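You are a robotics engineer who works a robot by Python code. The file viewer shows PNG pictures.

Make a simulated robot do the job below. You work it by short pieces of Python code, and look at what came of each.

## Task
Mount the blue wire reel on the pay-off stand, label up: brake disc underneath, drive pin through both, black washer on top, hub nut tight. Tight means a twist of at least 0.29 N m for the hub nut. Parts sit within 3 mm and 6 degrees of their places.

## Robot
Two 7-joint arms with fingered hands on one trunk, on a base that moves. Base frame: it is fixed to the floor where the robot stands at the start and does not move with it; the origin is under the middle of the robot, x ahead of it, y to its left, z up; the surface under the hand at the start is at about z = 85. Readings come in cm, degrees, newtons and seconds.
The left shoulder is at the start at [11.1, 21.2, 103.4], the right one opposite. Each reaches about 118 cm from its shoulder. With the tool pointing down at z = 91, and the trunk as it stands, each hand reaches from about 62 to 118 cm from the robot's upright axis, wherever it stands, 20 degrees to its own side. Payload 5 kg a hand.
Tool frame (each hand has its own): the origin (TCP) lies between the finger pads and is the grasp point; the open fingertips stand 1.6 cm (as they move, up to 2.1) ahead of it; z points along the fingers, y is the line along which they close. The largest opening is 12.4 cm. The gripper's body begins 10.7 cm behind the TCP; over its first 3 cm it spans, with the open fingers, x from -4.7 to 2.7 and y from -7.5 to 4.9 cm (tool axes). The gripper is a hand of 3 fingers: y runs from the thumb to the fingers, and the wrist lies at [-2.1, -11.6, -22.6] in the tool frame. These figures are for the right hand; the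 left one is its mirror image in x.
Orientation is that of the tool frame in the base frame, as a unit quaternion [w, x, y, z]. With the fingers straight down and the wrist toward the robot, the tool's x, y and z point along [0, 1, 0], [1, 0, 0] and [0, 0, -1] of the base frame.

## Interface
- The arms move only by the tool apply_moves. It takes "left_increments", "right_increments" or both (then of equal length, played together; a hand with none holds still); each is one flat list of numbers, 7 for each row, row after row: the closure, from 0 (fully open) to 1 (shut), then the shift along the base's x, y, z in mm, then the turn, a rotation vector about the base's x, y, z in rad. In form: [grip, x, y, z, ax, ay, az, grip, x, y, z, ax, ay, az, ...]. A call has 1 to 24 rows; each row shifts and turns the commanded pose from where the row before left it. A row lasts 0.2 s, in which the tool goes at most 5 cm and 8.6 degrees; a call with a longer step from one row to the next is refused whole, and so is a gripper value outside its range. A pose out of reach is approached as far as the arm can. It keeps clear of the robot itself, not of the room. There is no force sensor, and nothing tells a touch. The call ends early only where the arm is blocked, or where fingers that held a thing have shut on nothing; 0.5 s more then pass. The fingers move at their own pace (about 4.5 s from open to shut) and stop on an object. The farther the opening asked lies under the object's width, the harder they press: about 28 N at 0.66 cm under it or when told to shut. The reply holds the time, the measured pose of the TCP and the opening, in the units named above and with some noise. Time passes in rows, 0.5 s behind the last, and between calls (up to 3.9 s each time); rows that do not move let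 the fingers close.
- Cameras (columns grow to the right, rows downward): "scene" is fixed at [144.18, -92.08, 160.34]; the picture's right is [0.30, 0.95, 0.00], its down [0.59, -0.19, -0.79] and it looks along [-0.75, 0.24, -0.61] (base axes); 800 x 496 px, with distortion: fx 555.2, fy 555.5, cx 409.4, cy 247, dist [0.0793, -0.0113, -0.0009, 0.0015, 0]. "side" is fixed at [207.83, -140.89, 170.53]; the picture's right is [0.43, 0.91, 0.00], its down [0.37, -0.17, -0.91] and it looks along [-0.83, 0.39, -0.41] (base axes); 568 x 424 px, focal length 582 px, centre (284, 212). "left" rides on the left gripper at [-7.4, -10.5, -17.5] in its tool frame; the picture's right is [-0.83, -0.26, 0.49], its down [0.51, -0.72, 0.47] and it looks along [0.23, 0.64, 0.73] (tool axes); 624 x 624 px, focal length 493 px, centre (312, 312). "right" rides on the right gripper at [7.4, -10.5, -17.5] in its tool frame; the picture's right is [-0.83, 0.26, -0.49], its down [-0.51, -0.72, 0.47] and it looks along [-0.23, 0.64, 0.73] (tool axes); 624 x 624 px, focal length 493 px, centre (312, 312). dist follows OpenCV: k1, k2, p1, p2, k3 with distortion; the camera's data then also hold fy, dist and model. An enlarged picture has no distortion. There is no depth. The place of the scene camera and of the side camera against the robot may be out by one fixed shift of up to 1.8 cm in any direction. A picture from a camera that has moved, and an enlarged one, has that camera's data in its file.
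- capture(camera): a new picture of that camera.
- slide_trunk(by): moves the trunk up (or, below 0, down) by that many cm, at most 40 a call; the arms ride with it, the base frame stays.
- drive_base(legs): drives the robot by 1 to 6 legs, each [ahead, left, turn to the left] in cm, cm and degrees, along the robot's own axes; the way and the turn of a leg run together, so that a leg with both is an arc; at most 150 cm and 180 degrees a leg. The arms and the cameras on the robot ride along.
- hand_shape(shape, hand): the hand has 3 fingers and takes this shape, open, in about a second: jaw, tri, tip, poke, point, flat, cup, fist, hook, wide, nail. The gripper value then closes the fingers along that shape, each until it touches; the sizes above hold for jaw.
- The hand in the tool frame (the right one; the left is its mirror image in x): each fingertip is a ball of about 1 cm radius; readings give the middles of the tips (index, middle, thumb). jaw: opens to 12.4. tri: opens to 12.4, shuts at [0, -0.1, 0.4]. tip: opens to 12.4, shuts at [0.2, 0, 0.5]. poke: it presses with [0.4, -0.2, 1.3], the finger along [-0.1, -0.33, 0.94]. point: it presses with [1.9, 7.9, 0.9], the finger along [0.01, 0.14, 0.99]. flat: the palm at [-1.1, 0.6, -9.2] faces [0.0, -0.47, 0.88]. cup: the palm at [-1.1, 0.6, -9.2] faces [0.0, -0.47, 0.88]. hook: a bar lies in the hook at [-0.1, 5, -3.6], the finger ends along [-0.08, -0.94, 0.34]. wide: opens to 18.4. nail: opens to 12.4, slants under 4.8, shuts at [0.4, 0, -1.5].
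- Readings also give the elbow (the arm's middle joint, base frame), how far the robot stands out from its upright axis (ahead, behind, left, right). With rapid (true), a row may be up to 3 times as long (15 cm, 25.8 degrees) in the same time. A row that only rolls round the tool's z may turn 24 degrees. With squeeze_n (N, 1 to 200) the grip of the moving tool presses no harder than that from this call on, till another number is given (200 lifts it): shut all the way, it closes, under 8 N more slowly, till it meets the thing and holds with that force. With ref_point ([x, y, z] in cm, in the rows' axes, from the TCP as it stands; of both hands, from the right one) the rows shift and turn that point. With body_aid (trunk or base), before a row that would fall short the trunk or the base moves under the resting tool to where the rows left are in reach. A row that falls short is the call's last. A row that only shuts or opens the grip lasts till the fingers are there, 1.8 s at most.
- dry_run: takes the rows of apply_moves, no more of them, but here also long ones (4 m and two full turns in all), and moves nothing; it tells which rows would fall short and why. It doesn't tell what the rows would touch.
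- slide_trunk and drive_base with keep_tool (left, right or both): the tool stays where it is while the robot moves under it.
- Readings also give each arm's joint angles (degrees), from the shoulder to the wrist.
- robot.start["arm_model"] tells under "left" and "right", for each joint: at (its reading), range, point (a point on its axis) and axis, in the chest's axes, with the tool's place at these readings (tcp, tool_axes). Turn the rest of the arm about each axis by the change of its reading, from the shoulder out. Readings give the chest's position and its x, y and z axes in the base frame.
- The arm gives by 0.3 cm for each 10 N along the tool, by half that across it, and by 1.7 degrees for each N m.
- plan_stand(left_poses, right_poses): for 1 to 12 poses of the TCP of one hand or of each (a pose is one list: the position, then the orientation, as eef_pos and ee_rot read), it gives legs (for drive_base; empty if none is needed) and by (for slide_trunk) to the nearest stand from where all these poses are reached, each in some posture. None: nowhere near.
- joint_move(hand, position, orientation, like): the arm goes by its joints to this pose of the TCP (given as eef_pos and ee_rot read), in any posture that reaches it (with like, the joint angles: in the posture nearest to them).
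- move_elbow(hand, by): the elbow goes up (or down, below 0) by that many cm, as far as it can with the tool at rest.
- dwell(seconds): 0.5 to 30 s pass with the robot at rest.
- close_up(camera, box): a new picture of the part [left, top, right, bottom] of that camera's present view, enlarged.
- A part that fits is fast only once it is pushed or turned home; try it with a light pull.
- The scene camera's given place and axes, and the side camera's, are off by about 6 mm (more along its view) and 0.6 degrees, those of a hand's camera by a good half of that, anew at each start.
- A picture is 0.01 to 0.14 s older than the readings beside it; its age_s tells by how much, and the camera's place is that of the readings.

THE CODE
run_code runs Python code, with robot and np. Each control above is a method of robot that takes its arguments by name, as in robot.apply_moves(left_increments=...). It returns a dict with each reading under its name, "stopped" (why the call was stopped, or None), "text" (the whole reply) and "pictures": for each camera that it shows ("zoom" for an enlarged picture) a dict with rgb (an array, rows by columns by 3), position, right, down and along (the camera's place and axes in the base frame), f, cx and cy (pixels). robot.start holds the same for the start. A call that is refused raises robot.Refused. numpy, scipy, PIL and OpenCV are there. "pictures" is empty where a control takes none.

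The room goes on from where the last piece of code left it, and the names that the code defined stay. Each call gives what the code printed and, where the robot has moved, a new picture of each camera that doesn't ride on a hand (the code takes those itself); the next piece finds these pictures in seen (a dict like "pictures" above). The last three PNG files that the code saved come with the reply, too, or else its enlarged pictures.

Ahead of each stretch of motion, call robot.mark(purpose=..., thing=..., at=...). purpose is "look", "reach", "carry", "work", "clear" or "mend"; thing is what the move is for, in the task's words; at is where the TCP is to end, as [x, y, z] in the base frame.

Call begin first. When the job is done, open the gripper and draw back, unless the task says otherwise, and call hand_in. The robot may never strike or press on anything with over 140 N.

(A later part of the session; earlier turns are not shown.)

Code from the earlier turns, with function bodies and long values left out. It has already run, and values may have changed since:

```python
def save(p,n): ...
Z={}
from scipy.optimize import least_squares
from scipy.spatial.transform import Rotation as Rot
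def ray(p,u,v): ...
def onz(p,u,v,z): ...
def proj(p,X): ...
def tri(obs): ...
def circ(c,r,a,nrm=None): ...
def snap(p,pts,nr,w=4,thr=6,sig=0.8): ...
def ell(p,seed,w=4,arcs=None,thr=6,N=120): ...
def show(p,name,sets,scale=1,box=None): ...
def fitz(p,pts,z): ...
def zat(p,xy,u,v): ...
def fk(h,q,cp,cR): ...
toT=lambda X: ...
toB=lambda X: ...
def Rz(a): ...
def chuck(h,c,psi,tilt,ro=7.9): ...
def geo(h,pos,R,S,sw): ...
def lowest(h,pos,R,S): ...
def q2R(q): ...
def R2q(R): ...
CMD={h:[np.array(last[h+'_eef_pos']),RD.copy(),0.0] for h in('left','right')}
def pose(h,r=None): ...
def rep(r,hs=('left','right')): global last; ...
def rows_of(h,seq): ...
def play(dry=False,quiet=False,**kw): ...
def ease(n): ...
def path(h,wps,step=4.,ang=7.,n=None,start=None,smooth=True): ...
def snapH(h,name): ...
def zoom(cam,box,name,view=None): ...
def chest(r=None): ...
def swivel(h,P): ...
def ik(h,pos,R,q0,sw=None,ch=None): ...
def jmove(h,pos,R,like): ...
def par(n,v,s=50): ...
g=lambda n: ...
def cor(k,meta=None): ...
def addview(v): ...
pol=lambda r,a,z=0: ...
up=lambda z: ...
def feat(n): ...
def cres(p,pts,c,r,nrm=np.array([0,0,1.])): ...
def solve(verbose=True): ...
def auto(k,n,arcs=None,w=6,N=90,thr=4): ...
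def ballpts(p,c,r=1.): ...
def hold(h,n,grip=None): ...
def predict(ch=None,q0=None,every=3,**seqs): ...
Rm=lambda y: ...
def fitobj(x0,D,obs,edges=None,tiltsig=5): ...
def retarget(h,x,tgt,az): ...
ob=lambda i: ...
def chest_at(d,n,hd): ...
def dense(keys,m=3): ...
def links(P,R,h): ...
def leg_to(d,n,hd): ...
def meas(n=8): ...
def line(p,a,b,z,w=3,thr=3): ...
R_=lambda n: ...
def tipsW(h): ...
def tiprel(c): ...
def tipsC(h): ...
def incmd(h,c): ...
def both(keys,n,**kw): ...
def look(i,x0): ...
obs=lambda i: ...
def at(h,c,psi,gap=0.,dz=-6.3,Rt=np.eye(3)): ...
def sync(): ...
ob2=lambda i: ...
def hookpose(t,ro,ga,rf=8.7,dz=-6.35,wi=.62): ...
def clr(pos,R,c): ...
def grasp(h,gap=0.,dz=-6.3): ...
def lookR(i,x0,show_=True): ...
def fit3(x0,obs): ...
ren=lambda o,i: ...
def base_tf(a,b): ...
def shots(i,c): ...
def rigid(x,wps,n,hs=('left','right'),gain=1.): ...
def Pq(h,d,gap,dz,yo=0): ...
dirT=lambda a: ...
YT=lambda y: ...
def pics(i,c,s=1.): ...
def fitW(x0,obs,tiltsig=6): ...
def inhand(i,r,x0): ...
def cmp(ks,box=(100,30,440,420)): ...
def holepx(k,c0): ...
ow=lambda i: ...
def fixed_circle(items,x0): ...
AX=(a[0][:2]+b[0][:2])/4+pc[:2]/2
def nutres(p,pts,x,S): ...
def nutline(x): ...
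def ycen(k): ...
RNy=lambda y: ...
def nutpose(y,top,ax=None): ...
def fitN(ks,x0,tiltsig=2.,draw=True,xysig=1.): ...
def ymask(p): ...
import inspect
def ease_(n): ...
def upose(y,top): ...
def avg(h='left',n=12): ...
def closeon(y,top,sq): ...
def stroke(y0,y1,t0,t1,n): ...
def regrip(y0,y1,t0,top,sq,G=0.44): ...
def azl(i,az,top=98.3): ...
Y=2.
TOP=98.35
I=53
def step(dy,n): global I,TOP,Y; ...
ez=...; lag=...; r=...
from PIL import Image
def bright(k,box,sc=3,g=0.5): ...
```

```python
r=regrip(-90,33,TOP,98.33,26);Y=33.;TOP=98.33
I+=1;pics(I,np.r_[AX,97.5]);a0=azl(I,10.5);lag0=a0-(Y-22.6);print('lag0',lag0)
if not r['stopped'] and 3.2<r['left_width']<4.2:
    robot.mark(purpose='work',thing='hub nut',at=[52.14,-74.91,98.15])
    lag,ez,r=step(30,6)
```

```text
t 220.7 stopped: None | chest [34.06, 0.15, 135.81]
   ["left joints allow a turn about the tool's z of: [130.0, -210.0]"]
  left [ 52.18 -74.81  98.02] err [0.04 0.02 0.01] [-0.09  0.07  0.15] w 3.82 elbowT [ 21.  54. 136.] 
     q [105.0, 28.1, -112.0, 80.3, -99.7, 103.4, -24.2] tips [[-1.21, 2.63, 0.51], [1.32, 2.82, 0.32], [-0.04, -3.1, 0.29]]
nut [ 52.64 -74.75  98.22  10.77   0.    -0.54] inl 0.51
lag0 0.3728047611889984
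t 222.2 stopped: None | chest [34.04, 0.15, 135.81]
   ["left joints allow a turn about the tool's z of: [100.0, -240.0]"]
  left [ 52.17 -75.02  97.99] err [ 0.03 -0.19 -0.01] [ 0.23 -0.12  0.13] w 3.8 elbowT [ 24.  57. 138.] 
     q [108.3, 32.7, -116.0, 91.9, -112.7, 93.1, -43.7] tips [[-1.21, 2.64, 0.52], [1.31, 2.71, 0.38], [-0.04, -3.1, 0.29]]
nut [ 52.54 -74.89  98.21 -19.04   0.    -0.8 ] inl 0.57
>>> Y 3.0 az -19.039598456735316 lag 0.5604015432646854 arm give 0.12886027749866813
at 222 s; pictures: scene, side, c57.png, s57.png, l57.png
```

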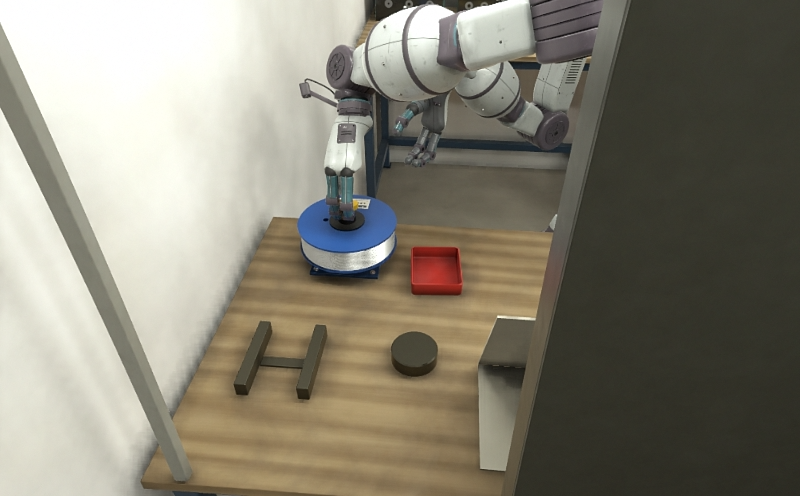

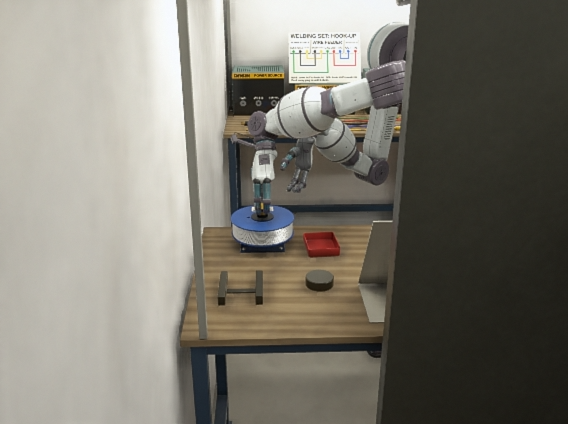

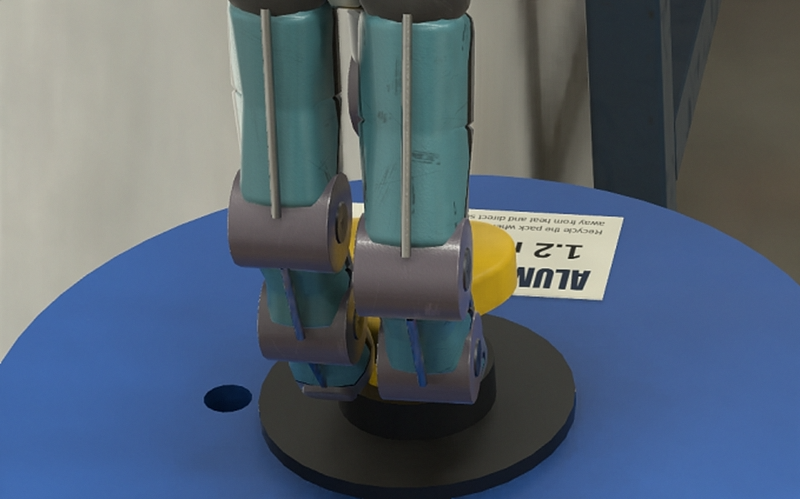

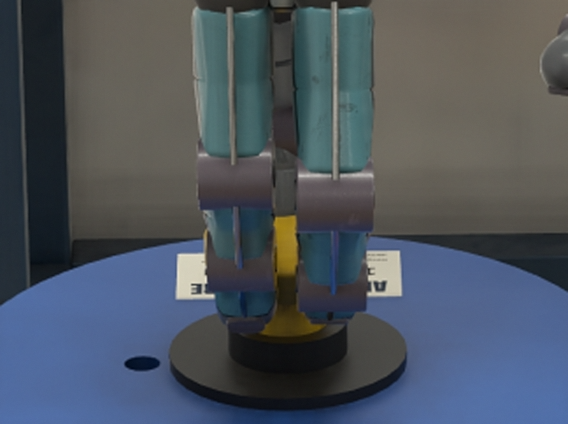

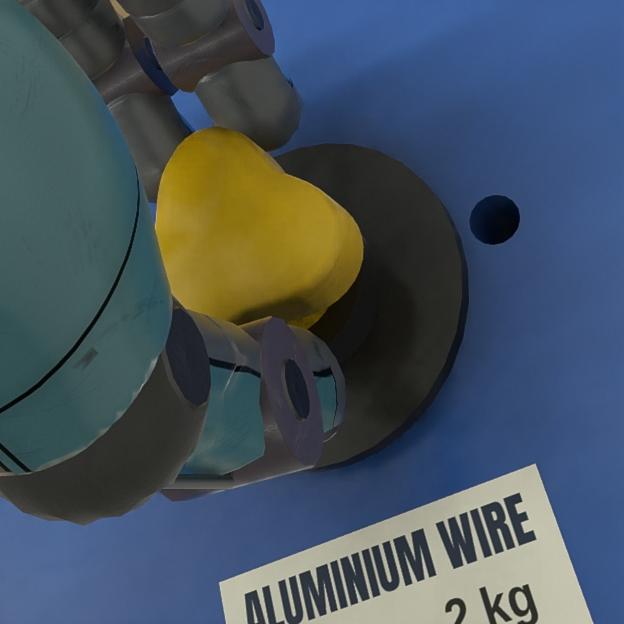

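```python
while Y>-85 and lag<2.5 and ez<0.6 and not r['stopped']:
    lag,ez,r=step(31,5)
```

```text
t 223.5 stopped: None | chest [34.03, 0.18, 135.82]
   ["left joints allow a turn about the tool's z of: [70.0, -270.0]"]
  left [ 52.06 -75.02  98.07] err [-0.08 -0.19  0.09] [-0.03 -0.25  0.22] w 3.75 elbowT [ 27.  61. 139.] 
     q [111.5, 38.8, -120.2, 100.9, -124.8, 77.3, -64.6] tips [[-1.21, 2.64, 0.52], [1.31, 2.71, 0.38], [0.04, -3.17, 0.34]]
nut [ 52.42 -75.29  98.16 -49.98  -0.97  -0.  ] inl 0.62
>>> Y -28.0 az -49.97691698537259 lag 0.6230830146274116 arm give 0.22362339844773918
t 225.0 stopped: None | chest [34.03, 0.4, 136.04]
   ["left joints allow a turn about the tool's z of: [40.0, -300.0]"]
  left [ 52.03 -75.    98.06] err [-0.11 -0.17  0.09] [-0.1  -0.24 -0.02] w 3.74 elbowT [ 30.  66. 140.] 
     q [113.5, 45.4, -123.3, 104.4, -131.0, 56.3, -89.7] tips [[-1.21, 2.64, 0.52], [1.31, 2.71, 0.38], [-0.12, -3.23, 0.24]]
nut [ 52.29 -75.1   98.25 -81.05  -0.56   0.  ] inl 0.62
>>> Y -59.0 az -81.04674317415994 lag 0.5532568258400516 arm give -0.02459093442104448
t 226.4 stopped: None | chest [34.04, 0.41, 136.03]
   ["left joints allow a turn about the tool's z of: [10.0, -330.0]"]
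  left [ 52.16 -74.8   97.93] err [ 0.02  0.03 -0.02] [0.13 0.09 0.11] w 3.67 elbowT [ 32.  70. 140.] 
     q [114.6, 49.5, -124.9, 101.2, -118.8, 34.0, -128.4] tips [[-1.21, 2.64, 0.52], [1.18, 2.71, 0.54], [-0.03, -3.13, 0.28]]
nut [  51.92  -75.31   98.04 -113.06   -0.87    0.  ] inl 0.58
>>> Y -90.0 az -113.05871948804243 lag -0.45871948804243345 arm give 0.11494851201344651
at 226 s; pictures: scene, side, c60.png, s60.png, l60.png
```

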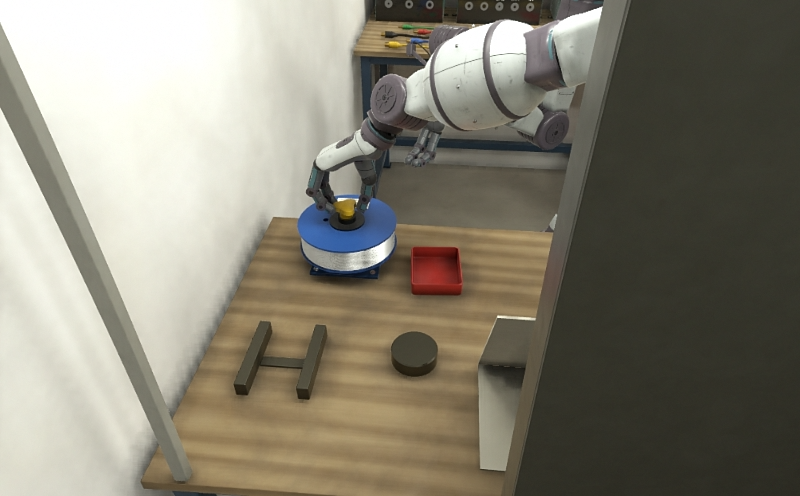

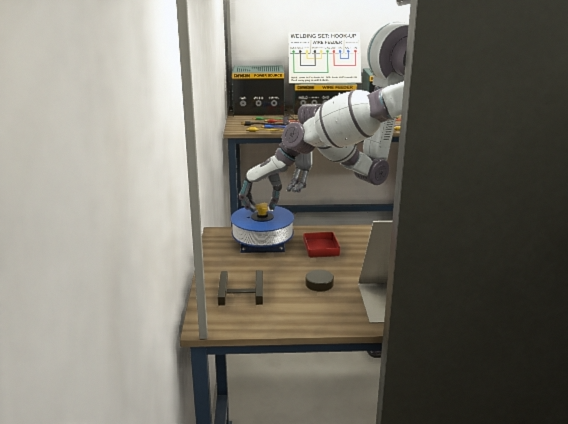

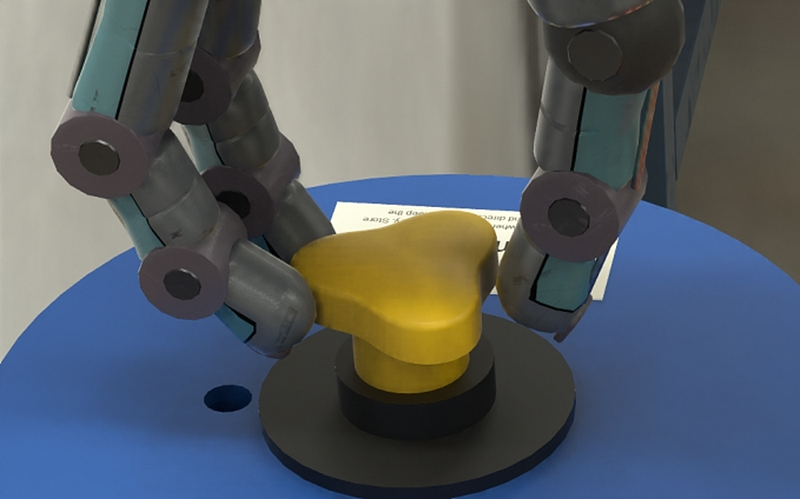

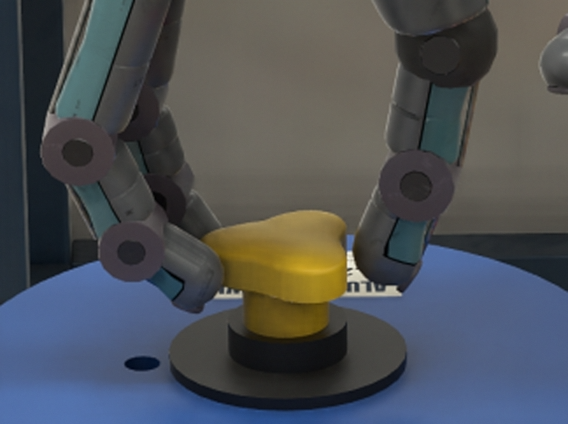

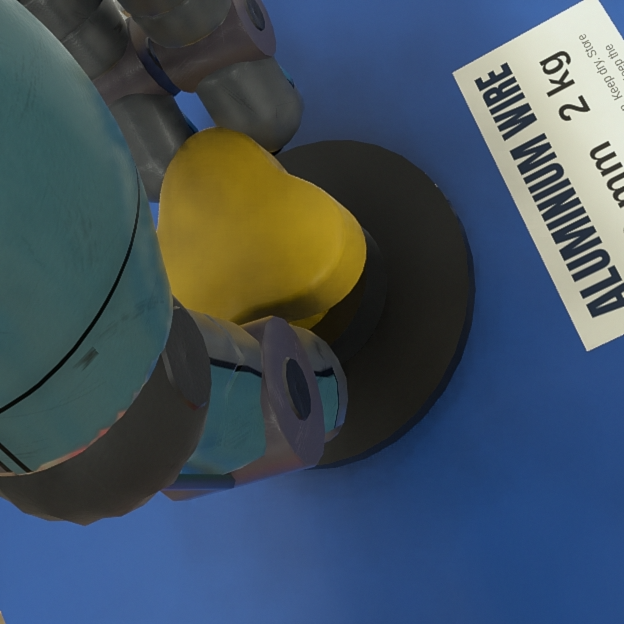

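```python
x=fitN(['c60','s60'],[*AX,98.15,7,0,0],tiltsig=.3,draw=False)
Image.fromarray(np.hstack([bright(k,[210,270,370,380]) for k in('s55','s60')])).save('gap_s.png')
Image.fromarray(np.hstack([bright(k,[320,310,510,450]) for k in('c55','c60')])).save('gap_c.png')
def edge(k,c0,c1,r0,r1):
    a=Z[k]['rgb'][r0:r1,c0:c1].astype(float).mean(1);y=a[:,0]-a[:,2];d=-np.diff(y);i=d.argmax();w=d[max(i-3,0):i+4].clip(0);return r0+.5+(w*np.arange(max(i-3,0),i+4)).sum()/w.sum()
for i in(47,50,51,55,60): print(i,edge(f'c{i}',400,414,368,402),edge(f's{i}',280,292,318,343))
zoom('left',[290,380,400,490],'lz','lz')
Image.fromarray(bright('lz',[0,0,624,624],1,.45)).save('lzb.png')
```

```text
nut [ 52.04 -74.9   98.13   7.16  -0.38  -1.01] inl 0.52
47 378.3374613003096 325.1841517857143
50 382.51062959934586 328.7472989195678
51 386.8577817531306 332.2049399198932
55 390.9880478087649 335.5333333333333
60 392.8594339622642 337.2888198757764
at 226 s; pictures: gap_c.png, lz.png, lzb.png
```

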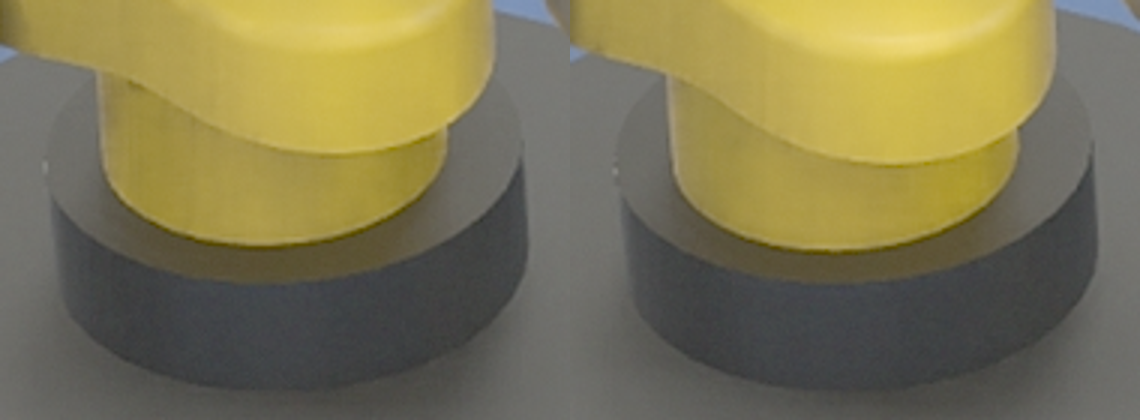

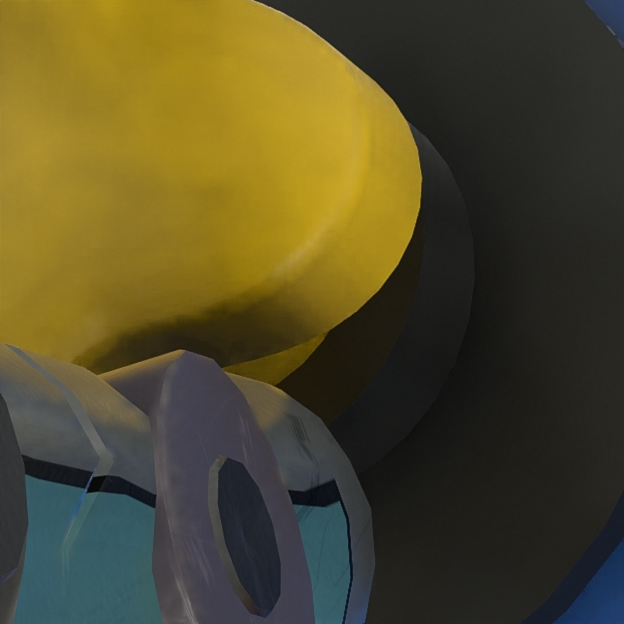

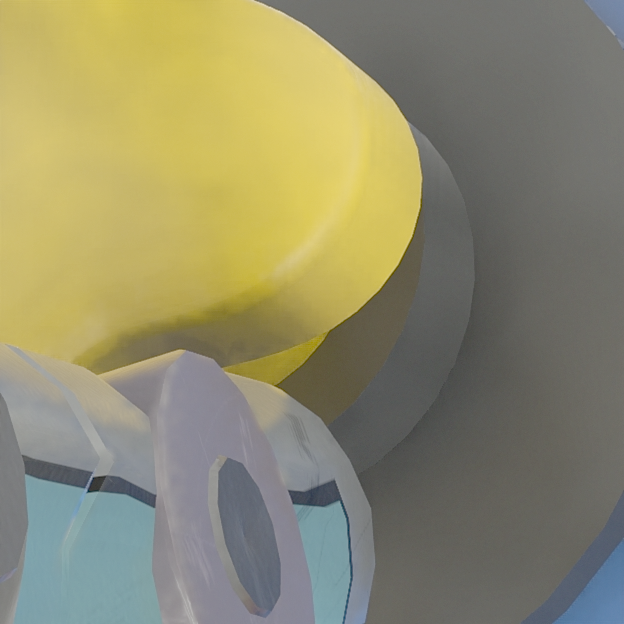

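```python
r=regrip(-90,150,TOP,98.3,26);Y=150.;TOP=98.3
I+=1;pics(I,np.r_[AX,97.5]);a0=azl(I,127.);lag0=a0-(Y-22.6);print('lag0',lag0)
lag=lag0;ez=0
if not r['stopped'] and 3.2<r['left_width']<4.2:
    robot.mark(purpose='work',thing='hub nut',at=[52.14,-74.91,98.1])
    while Y>-85 and lag-lag0<2.5 and ez<0.6 and not r['stopped']:
        lag,ez,r=step(40,6)
```

```text
t 232.8 stopped: None | chest [34.03, 0.37, 136.01]
   ["left joints allow a turn about the tool's z of: [250.0, -90.0]"]
  left [ 52.3  -74.92  97.84] err [ 0.16 -0.09 -0.14] [0.18 0.18 0.3 ] w 4.0 elbowT [ 23.  57. 132.] 
     q [98.8, 32.3, -103.6, 58.0, -50.8, 91.4, 62.3] tips [[-1.19, 2.88, 0.46], [1.3, 2.96, 0.4], [0.01, -2.94, 0.3]]
nut [ 51.97 -74.5   98.17 127.49   0.     0.01] inl 0.63
lag0 0.09442208534170504
t 234.5 stopped: None | chest [33.98, 0.38, 136.02]
   ["left joints allow a turn about the tool's z of: [210.0, -130.0]"]
  left [ 51.98 -74.96  98.11] err [-0.16 -0.13  0.15] [-0.11  0.    0.54] w 3.86 elbowT [ 19.  53. 132.] 
     q [100.0, 24.8, -106.9, 54.5, -62.9, 106.1, 30.3] tips [[-1.25, 2.92, 0.49], [1.32, 2.85, 0.38], [-0.33, -2.96, 0.32]]
nut [ 52.21 -74.44  98.1   93.     0.69   0.  ] inl 0.61
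>>> Y 110.0 az 92.99916332349888 lag 5.599163323498871 arm give 0.5375744810901457
at 235 s; pictures: scene, side, c62.png, s62.png, l62.png
```

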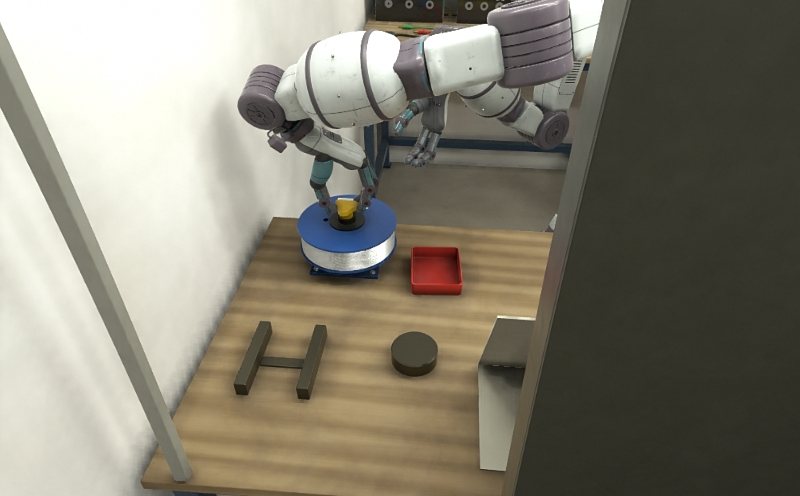

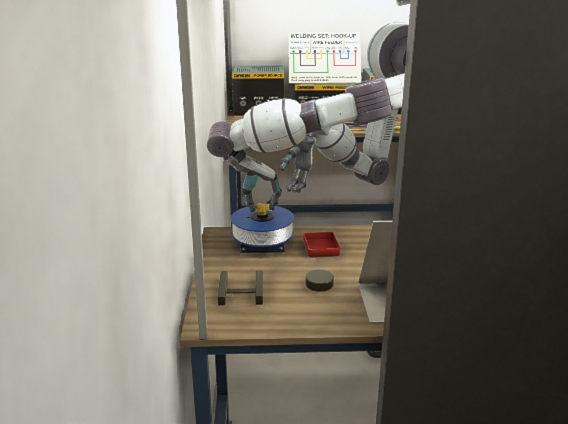

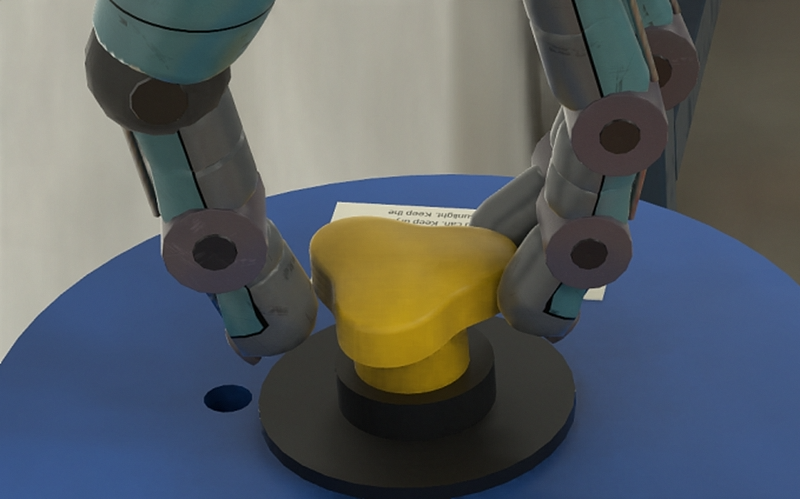

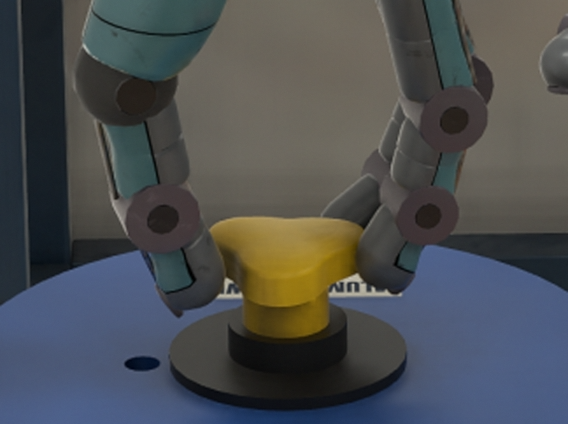

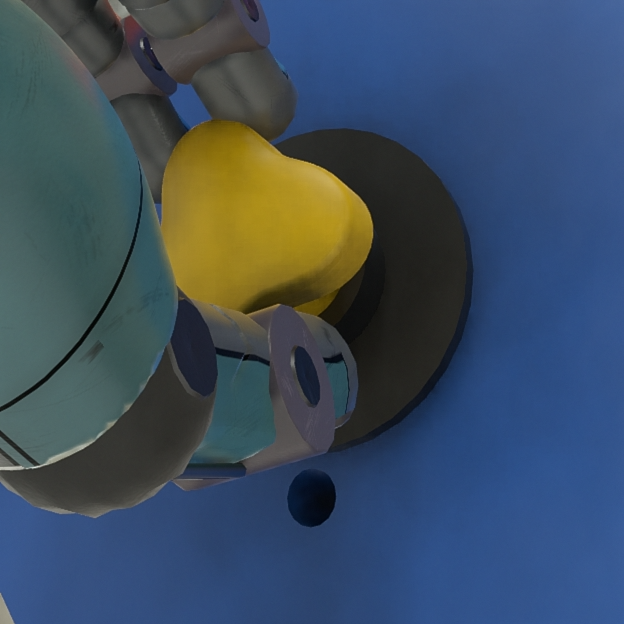

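```python
lag,ez,r=step(14,4)
x=fitN([f'c{I}',f's{I}'],[*AX,98.1,Y-22.6+lag,0,0],tiltsig=.3,draw=False)
x=fitN([f'c62',f's62'],[*AX,98.1,93,0,0],tiltsig=.3,draw=False)
```

```text
t 235.8 stopped: None | chest [34.0, 0.37, 136.01]
   ["left joints allow a turn about the tool's z of: [190.0, -150.0]"]
  left [ 52.01 -74.98  98.13] err [-0.13 -0.15  0.18] [ 0.1  -0.13  0.73] w 3.85 elbowT [ 18.  52. 134.] 
     q [101.4, 23.5, -109.7, 56.6, -67.6, 107.6, 19.4] tips [[-1.25, 2.92, 0.49], [1.26, 2.8, 0.48], [-0.22, -2.99, 0.35]]
nut [ 52.29 -74.3   98.18  78.6    1.     0.  ] inl 0.59
>>> Y 96.0 az 78.6013857836381 lag 5.201385783638088 arm give 0.728898773471166
nut [ 52.04 -74.89  98.13  76.74  -1.09  -2.08] inl 0.57
nut [ 52.03 -74.88  98.12  91.5   -1.    -1.73] inl 0.52
at 236 s; pictures: scene, side, c63.png, s63.png, l63.png
```

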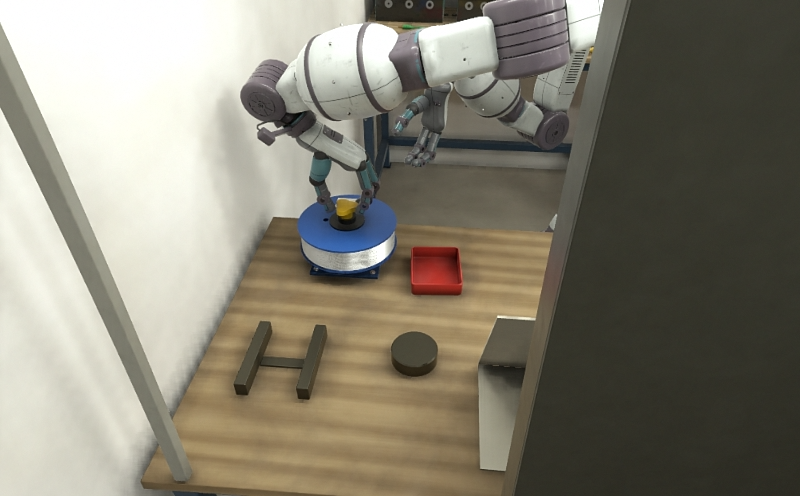

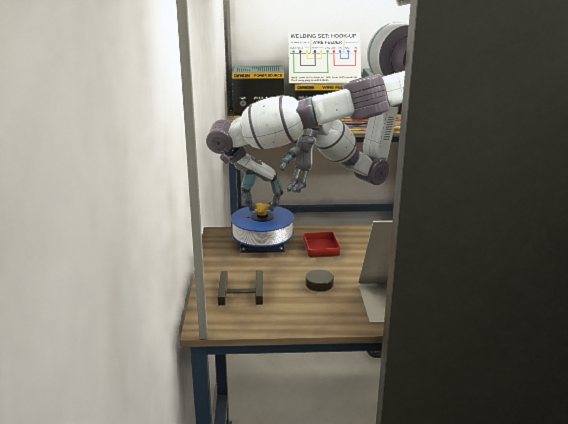

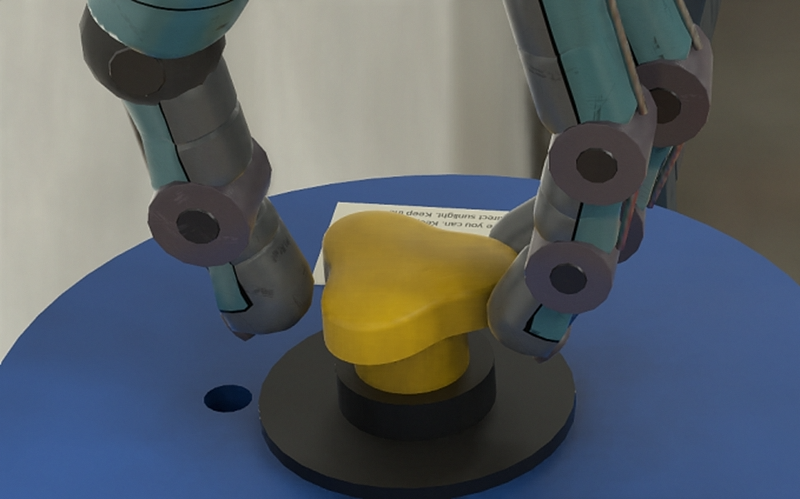

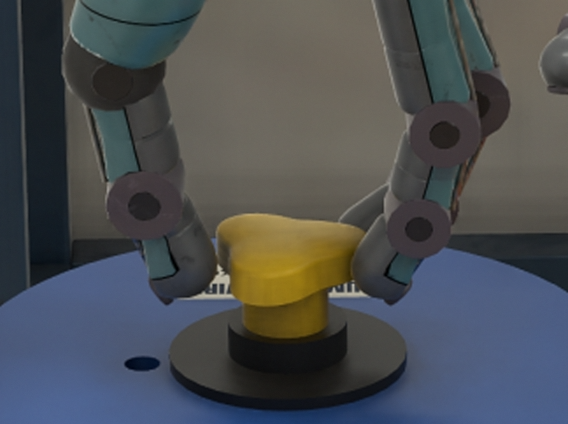

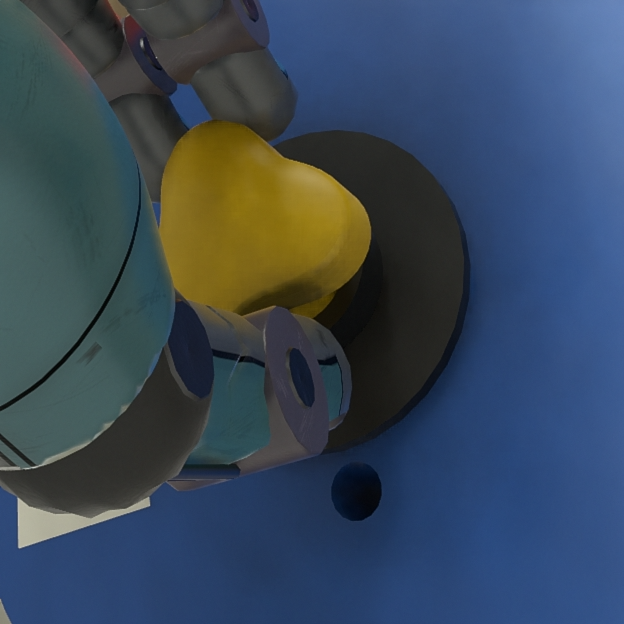

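```python
lag,ez,r=step(24,5)
for i in(60,61,62,63,I): print(i,edge(f'c{i}',400,414,375,402),edge(f's{i}',280,292,318,343))
```

```text
t 237.1 stopped: None | chest [34.0, 0.36, 136.02]
   ["left joints allow a turn about the tool's z of: [170.0, -170.0]"]
  left [ 51.97 -74.95  98.15] err [-0.17 -0.12  0.21] [ 0.54 -0.2   1.19] w 3.72 elbowT [ 18.  52. 135.] 
     q [103.5, 23.2, -112.6, 63.4, -77.5, 107.8, 2.2] tips [[-1.37, 2.91, 0.51], [1.44, 2.68, 0.47], [-0.08, -2.88, 0.27]]
nut [ 52.37 -74.5   98.1   63.95   0.79   0.  ] inl 0.59
>>> Y 72.0 az 63.952830975544366 lag 14.552830975544367 arm give 1.192086883629472
60 392.8594339622642 337.2888198757764
61 392.911528150134 337.43598233995584
62 393.18972746331235 337.3702163061564
63 393.3890160183066 337.7019077901431
64 393.3941018766756 337.843347639485
at 237 s; pictures: scene, side, c64.png, s64.png, l64.png
```

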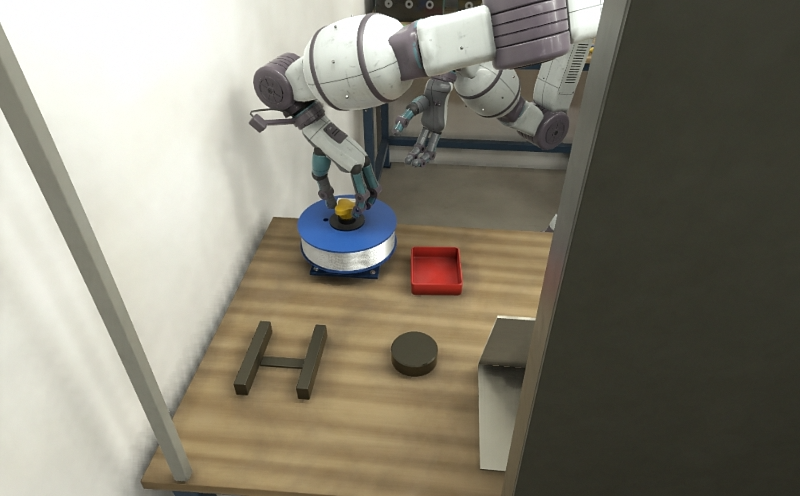

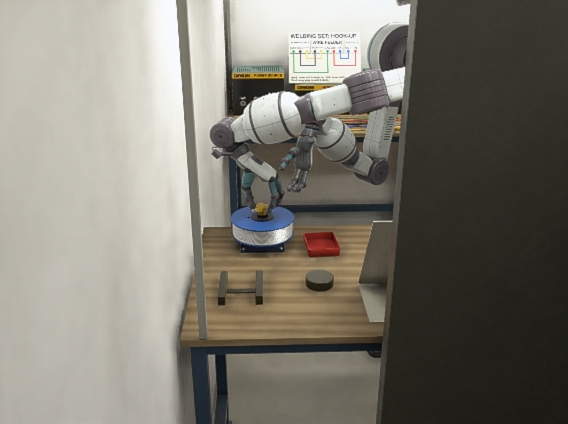

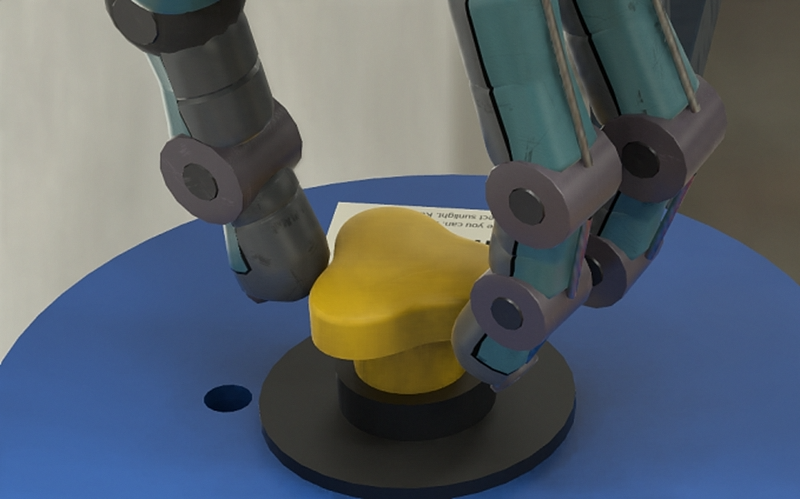

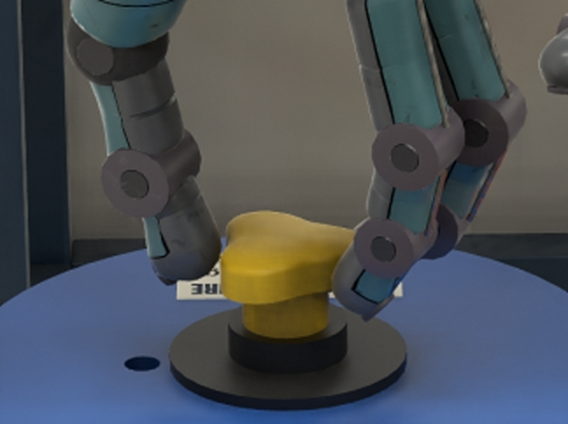

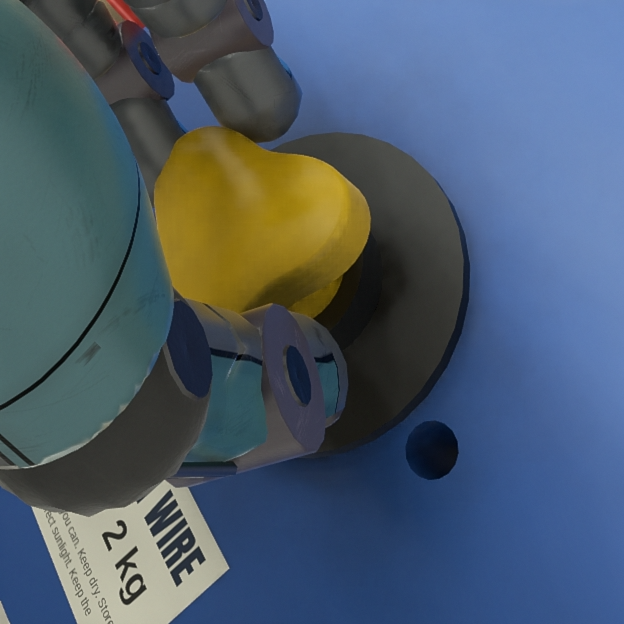

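```python
def camyaw(n=8):
    o=[]
    for i in range(n):
        p=robot.capture(camera='left')['pictures']['left'];o.append(np.c_[p['right'],p['down'],p['along']])
    return p,Rot.from_matrix(o)
PA,RA=camyaw();print(np.degrees((RA*RA[0].inv()).as_rotvec()))
robot.mark(purpose='clear',thing='hub nut',at=[52.14,-74.91,98.1])
r=play(left=hold('left',1,0.42))
PB,RB=camyaw();print('by readings',np.degrees((RA.mean()*RB.mean().inv()).as_rotvec()))
I+=1;pics(I,np.r_[AX,97.5]);print(azl(I,64))
x=fitN([f'c{I}',f's{I}'],[*AX,98.1,63,0,0],tiltsig=.3,draw=False);x=fitN([f'c64',f's64'],[*AX,98.1,63,0,0],tiltsig=.3,draw=False)
Image.fromarray(np.hstack([PA['rgb'],PB['rgb']])).save('ab.png')
```

```text
[[0. 0. 0.]
 [0. 0. 0.]
 [0. 0. 0.]
 [0. 0. 0.]
 [0. 0. 0.]
 [0. 0. 0.]
 [0. 0. 0.]
 [0. 0. 0.]]
t 238.6 stopped: None | chest [34.01, 0.37, 136.01]
   ["left joints allow a turn about the tool's z of: [170.0, -170.0]"]
  left [ 52.2  -74.88  98.11] err [ 0.06 -0.05  0.17] [-0.15 -0.07  0.25] w 7.0 elbowT [ 18.  52. 135.] 
     q [103.7, 23.5, -112.7, 64.3, -78.1, 107.3, 1.7] tips [[-1.23, 4.57, 0.52], [1.24, 4.64, 0.52], [-0.04, -4.74, 0.25]]
by readings [ 0.48 -0.09  1.14]
nut [ 52.4  -74.4   98.14  62.52   0.     0.01] inl 0.81
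62.52346167857261
nut [ 52.05 -74.9   98.12  61.59  -0.82  -1.32] inl 0.67
nut [ 52.08 -74.88  98.14  62.67  -1.73  -1.47] inl 0.52
at 239 s; pictures: scene, side, s65.png, l65.png, ab.png
```

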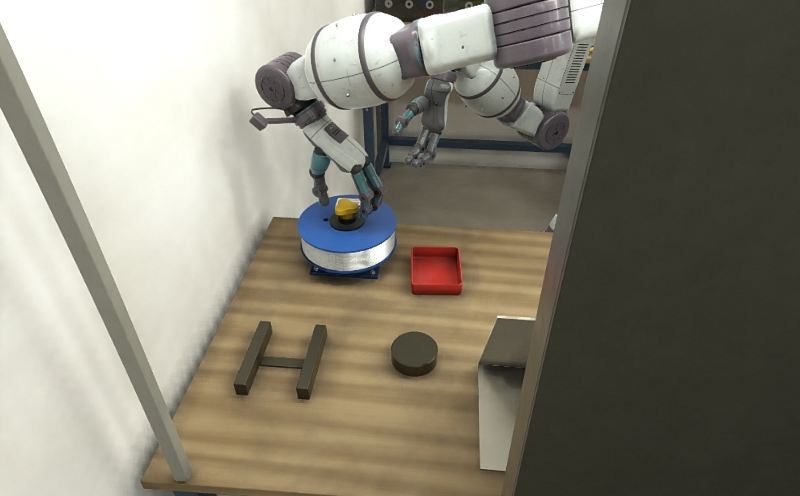

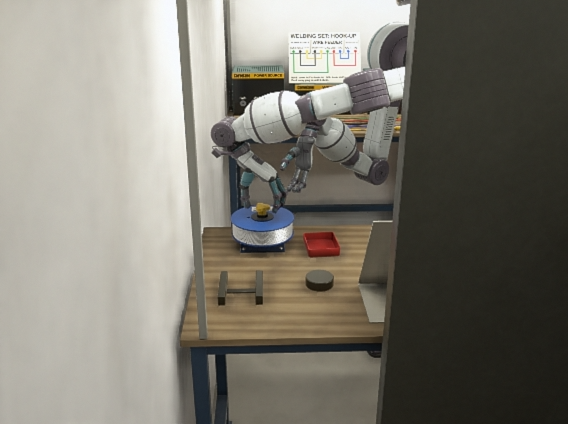

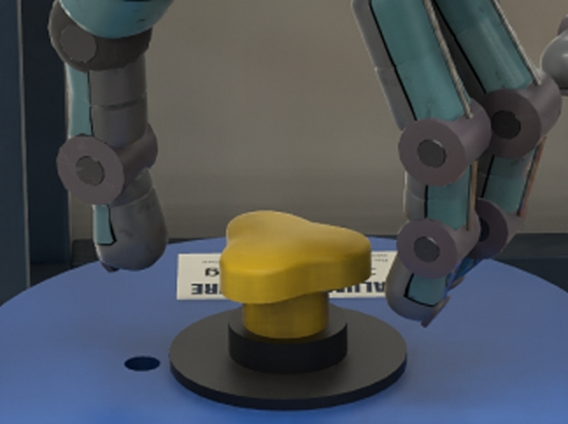

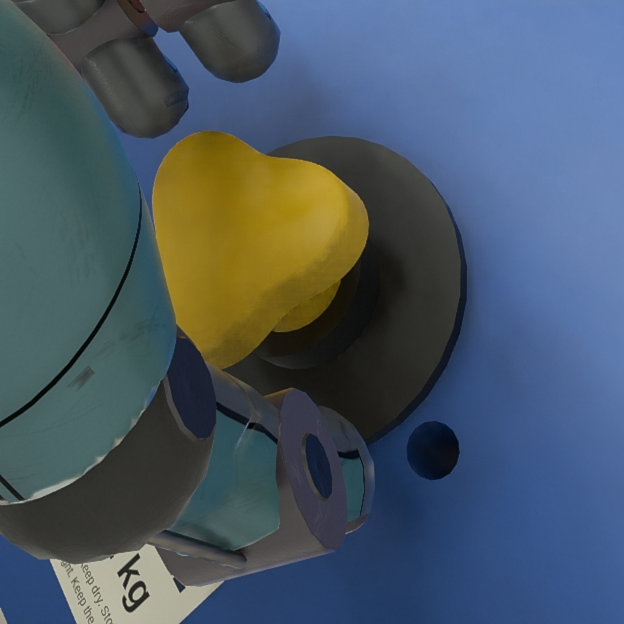

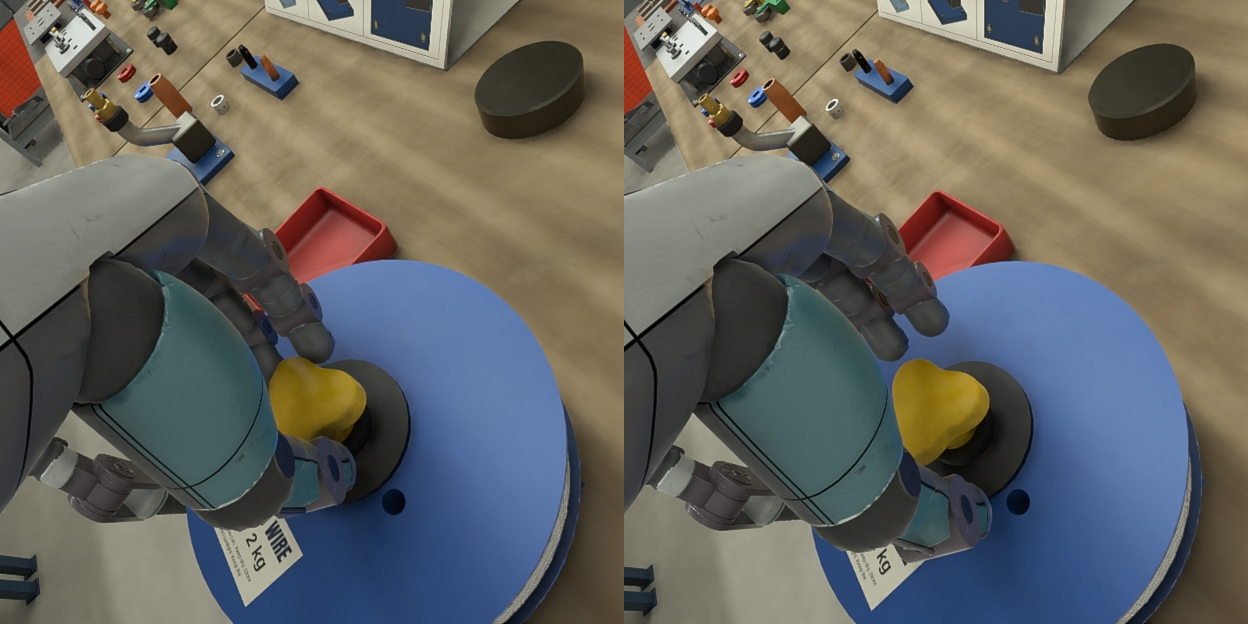

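```python
import cv2
ga,gb=[cv2.cvtColor(p['rgb'],cv2.COLOR_RGB2GRAY) for p in(PA,PB)]
m=np.zeros_like(ga);m[0:150,90:620]=255;m[170:250,300:420]=255
m2=np.zeros_like(ga);m2[565:612,230:275]=255;m2[485:520,378:412]=255
pts=[];zs=[]
for mm,z in((m,86.),(m2,94.22)):
    p=cv2.goodFeaturesToTrack(ga,80,.02,5,mask=mm);q,st,er=cv2.calcOpticalFlowPyrLK(ga,gb,p,None,winSize=(15,15),maxLevel=2)
    for a,b,s in zip(p[:,0],q[:,0],st[:,0]):
        if s: pts.append([*a,*b]);zs.append(z)
pts=np.array(pts);zs=np.array(zs)
Rb=np.c_[PB['right'],PB['down'],PB['along']];cb=np.array(PB['position']);f=PB['f']
d=np.c_[(pts[:,2]-312)/f,(pts[:,3]-312)/f,np.ones(len(pts))]@Rb.T;X=cb+d*((zs-cb[2])/d[:,2])[:,None]
tcp=np.r_[AX,98.1]
def res(v):
    Rr=Rot.from_rotvec(np.radians(v[:3])).as_matrix();c=tcp+Rr@(cb-tcp)+v[3:];Yc=(X-c)@(Rr@Rb);return (Yc[:,:2]/Yc[:,2:]*f+312-pts[:,:2]).ravel()
o=least_squares(res,np.zeros(6),loss='cauchy',f_scale=.3);print('loaded minus free: rot',o.x[:3],'shift',o.x[3:],'med res',np.median(np.abs(o.fun)),'torque',o.x[2]/1.7)
print('nut az before/after in scene',np.abs(Z['c64']['rgb'][200:370,300:420].astype(int)-Z['c65']['rgb'][200:370,300:420]).mean())
Image.fromarray(np.hstack([bright(k,[290,190,540,450],2,.7) for k in('c64','c65')])).save('gap_c.png')
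p,R,g=CMD['left']
out=path('left',[(p+[0,0,4],R,g),(p+toB(np.array([0,6.,12]))-toB(np.zeros(3)),R,0.3)],step=3.)
print([s[0].round(1).tolist() for s in out]);predict(left=out,right=hold('right',len(out)),every=2);play(left=out,dry=True)
```

```text
loaded minus free: rot [ 0.47 -0.15  1.23] shift [-0.1   0.06 -0.13] med res 0.11006015731101115 torque 0.7261455798669842
nut az before/after in scene 11.386797385620914
[[52.1, -74.8, 99.2], [52.2, -74.6, 101.1], [52.6, -73.8, 103.3], [53.1, -72.5, 105.4], [53.7, -71.1, 107.3], [54.1, -70.0, 108.9], [54.4, -69.3, 109.9]]
0  l e0.0 q[105, 24, -113, 65, -78, 108, 2] sw110 el[19, 52, 136] wall8 tab21 sign38 r e0.0 q[18, -1, -16, 129, 14, -107, 171] sw1 el[-48, 69, 88] wall31 tab99 sign64 arms 30
2  l e0.0 q[108, 26, -114, 69, -75, 109, 3] sw111 el[20, 53, 139] wall9 tab25 sign38 r e0.0 q[18, -1, -16, 129, 14, -107, 171] sw1 el[-48, 69, 88] wall31 tab99 sign64 arms 31
4  l e0.0 q[113, 29, -115, 77, -72, 110, 6] sw111 el[22, 56, 142] wall12 tab30 sign39 r e0.0 q[18, -1, -16, 129, 14, -107, 171] sw1 el[-48, 69, 88] wall31 tab99 sign64 arms 33
6  l e0.0 q[116, 32, -115, 81, -71, 111, 8] sw111 el[23, 58, 144] wall14 tab32 sign39 r e0.0 q[18, -1, -16, 129, 14, -107, 171] sw1 el[-48, 69, 88] wall31 tab99 sign64 arms 33
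every row is in reach
left fingertips at the last pose, as now bent (base frame): [[58.4, -66.8, 109.5], [56.5, -65.1, 109.5], [51.4, -73.0, 109.7]]
at 239 s; pictures: scene, side, gap_c.png
```

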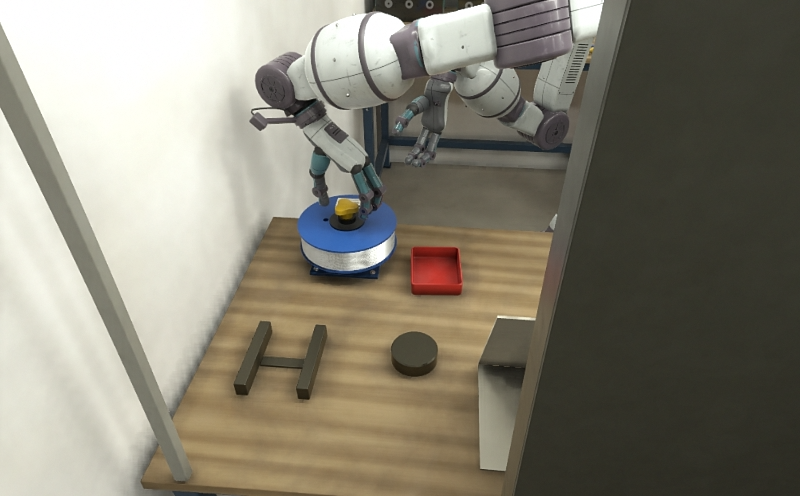

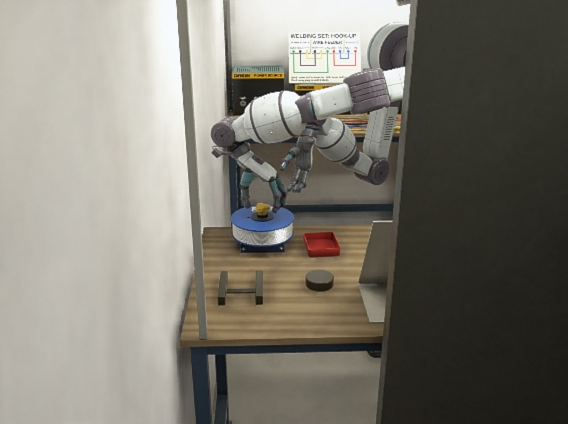

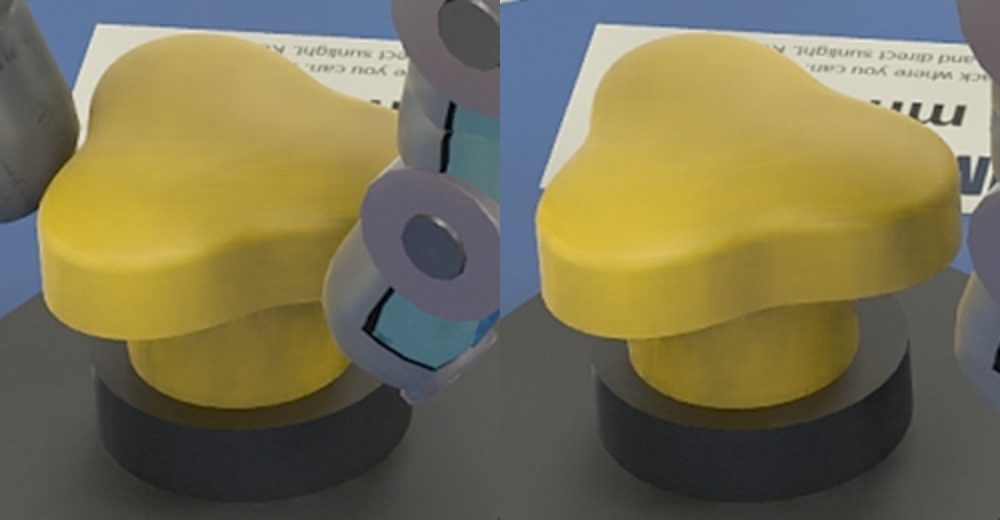

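```python
robot.mark(purpose='clear',thing='hub nut',at=[float(v) for v in out[-1][0]])
r=play(left=out)
I+=1;pics(I,np.r_[AX,97.5])
x=fitN([f'c{I}',f's{I}'],[*AX,98.1,62,0,0],tiltsig=.3,draw=False)
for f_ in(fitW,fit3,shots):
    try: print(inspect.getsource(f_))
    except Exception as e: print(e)
zoom('scene',[280,185,420,290],'fin_c');zoom('side',[220,195,306,260],'fin_s')
Image.fromarray(robot.capture(camera='left')['pictures']['left']['rgb']).save('fin_l.png')
```

```text
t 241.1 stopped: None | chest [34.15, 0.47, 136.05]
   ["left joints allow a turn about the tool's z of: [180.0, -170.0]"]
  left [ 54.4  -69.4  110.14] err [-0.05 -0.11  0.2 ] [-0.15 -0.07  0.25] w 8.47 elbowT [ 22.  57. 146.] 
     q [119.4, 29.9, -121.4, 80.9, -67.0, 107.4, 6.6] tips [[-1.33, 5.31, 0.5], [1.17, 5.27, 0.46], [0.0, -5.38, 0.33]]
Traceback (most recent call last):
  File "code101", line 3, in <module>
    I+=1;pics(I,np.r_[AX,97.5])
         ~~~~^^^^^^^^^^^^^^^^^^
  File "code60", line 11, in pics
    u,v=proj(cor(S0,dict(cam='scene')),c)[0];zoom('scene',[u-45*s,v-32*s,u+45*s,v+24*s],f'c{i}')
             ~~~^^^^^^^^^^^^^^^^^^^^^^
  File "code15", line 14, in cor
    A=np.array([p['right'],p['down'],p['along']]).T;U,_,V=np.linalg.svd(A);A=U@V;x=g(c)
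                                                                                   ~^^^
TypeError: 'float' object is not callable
at 241 s; pictures: scene, side
```

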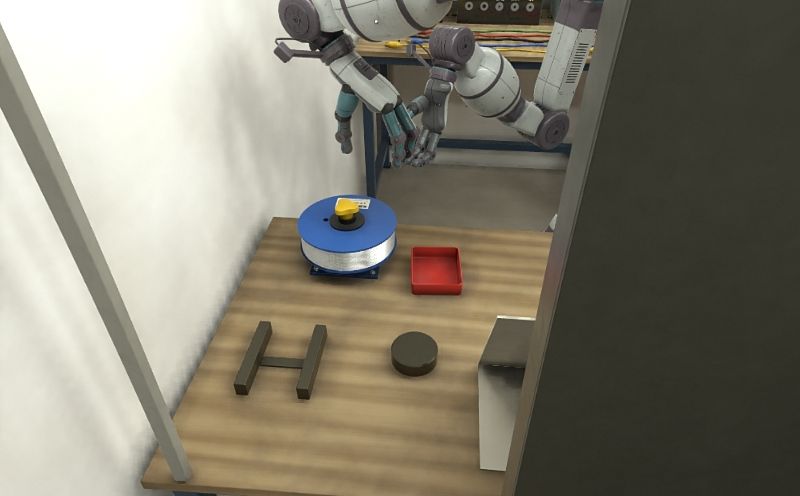

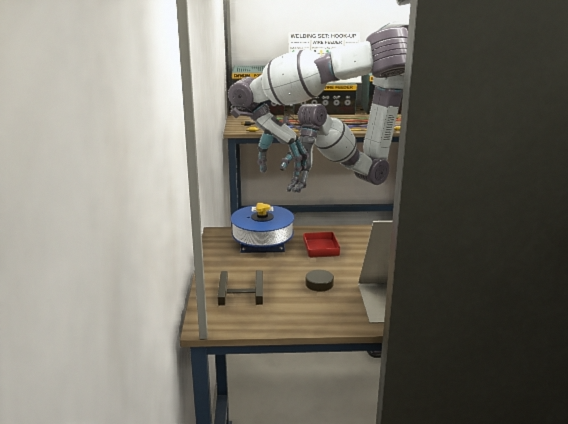

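```python
a=zoom('scene',[280,185,420,290],'fin_c')['rgb'];b=zoom('side',[220,195,306,260],'fin_s')['rgb']
H=max(a.shape[0],b.shape[0]);pad=lambda im:np.pad(im,((0,H-im.shape[0]),(0,0),(0,0)))
Image.fromarray(np.hstack([pad(a),pad(b)])).save('fin1.png')
Image.fromarray(np.hstack([robot.capture(camera=c)['pictures'][c]['rgb'] for c in('left','right')])).save('fin2.png')
Image.fromarray(np.hstack([robot.start['pictures']['scene']['rgb'][150:496,130:600],robot.capture(camera='scene')['pictures']['scene']['rgb'][150:496,130:600]])).resize((1410,519),Image.BICUBIC).save('fin3.png')
```

```text
at 241 s; pictures: fin1.png, fin2.png, fin3.png
```

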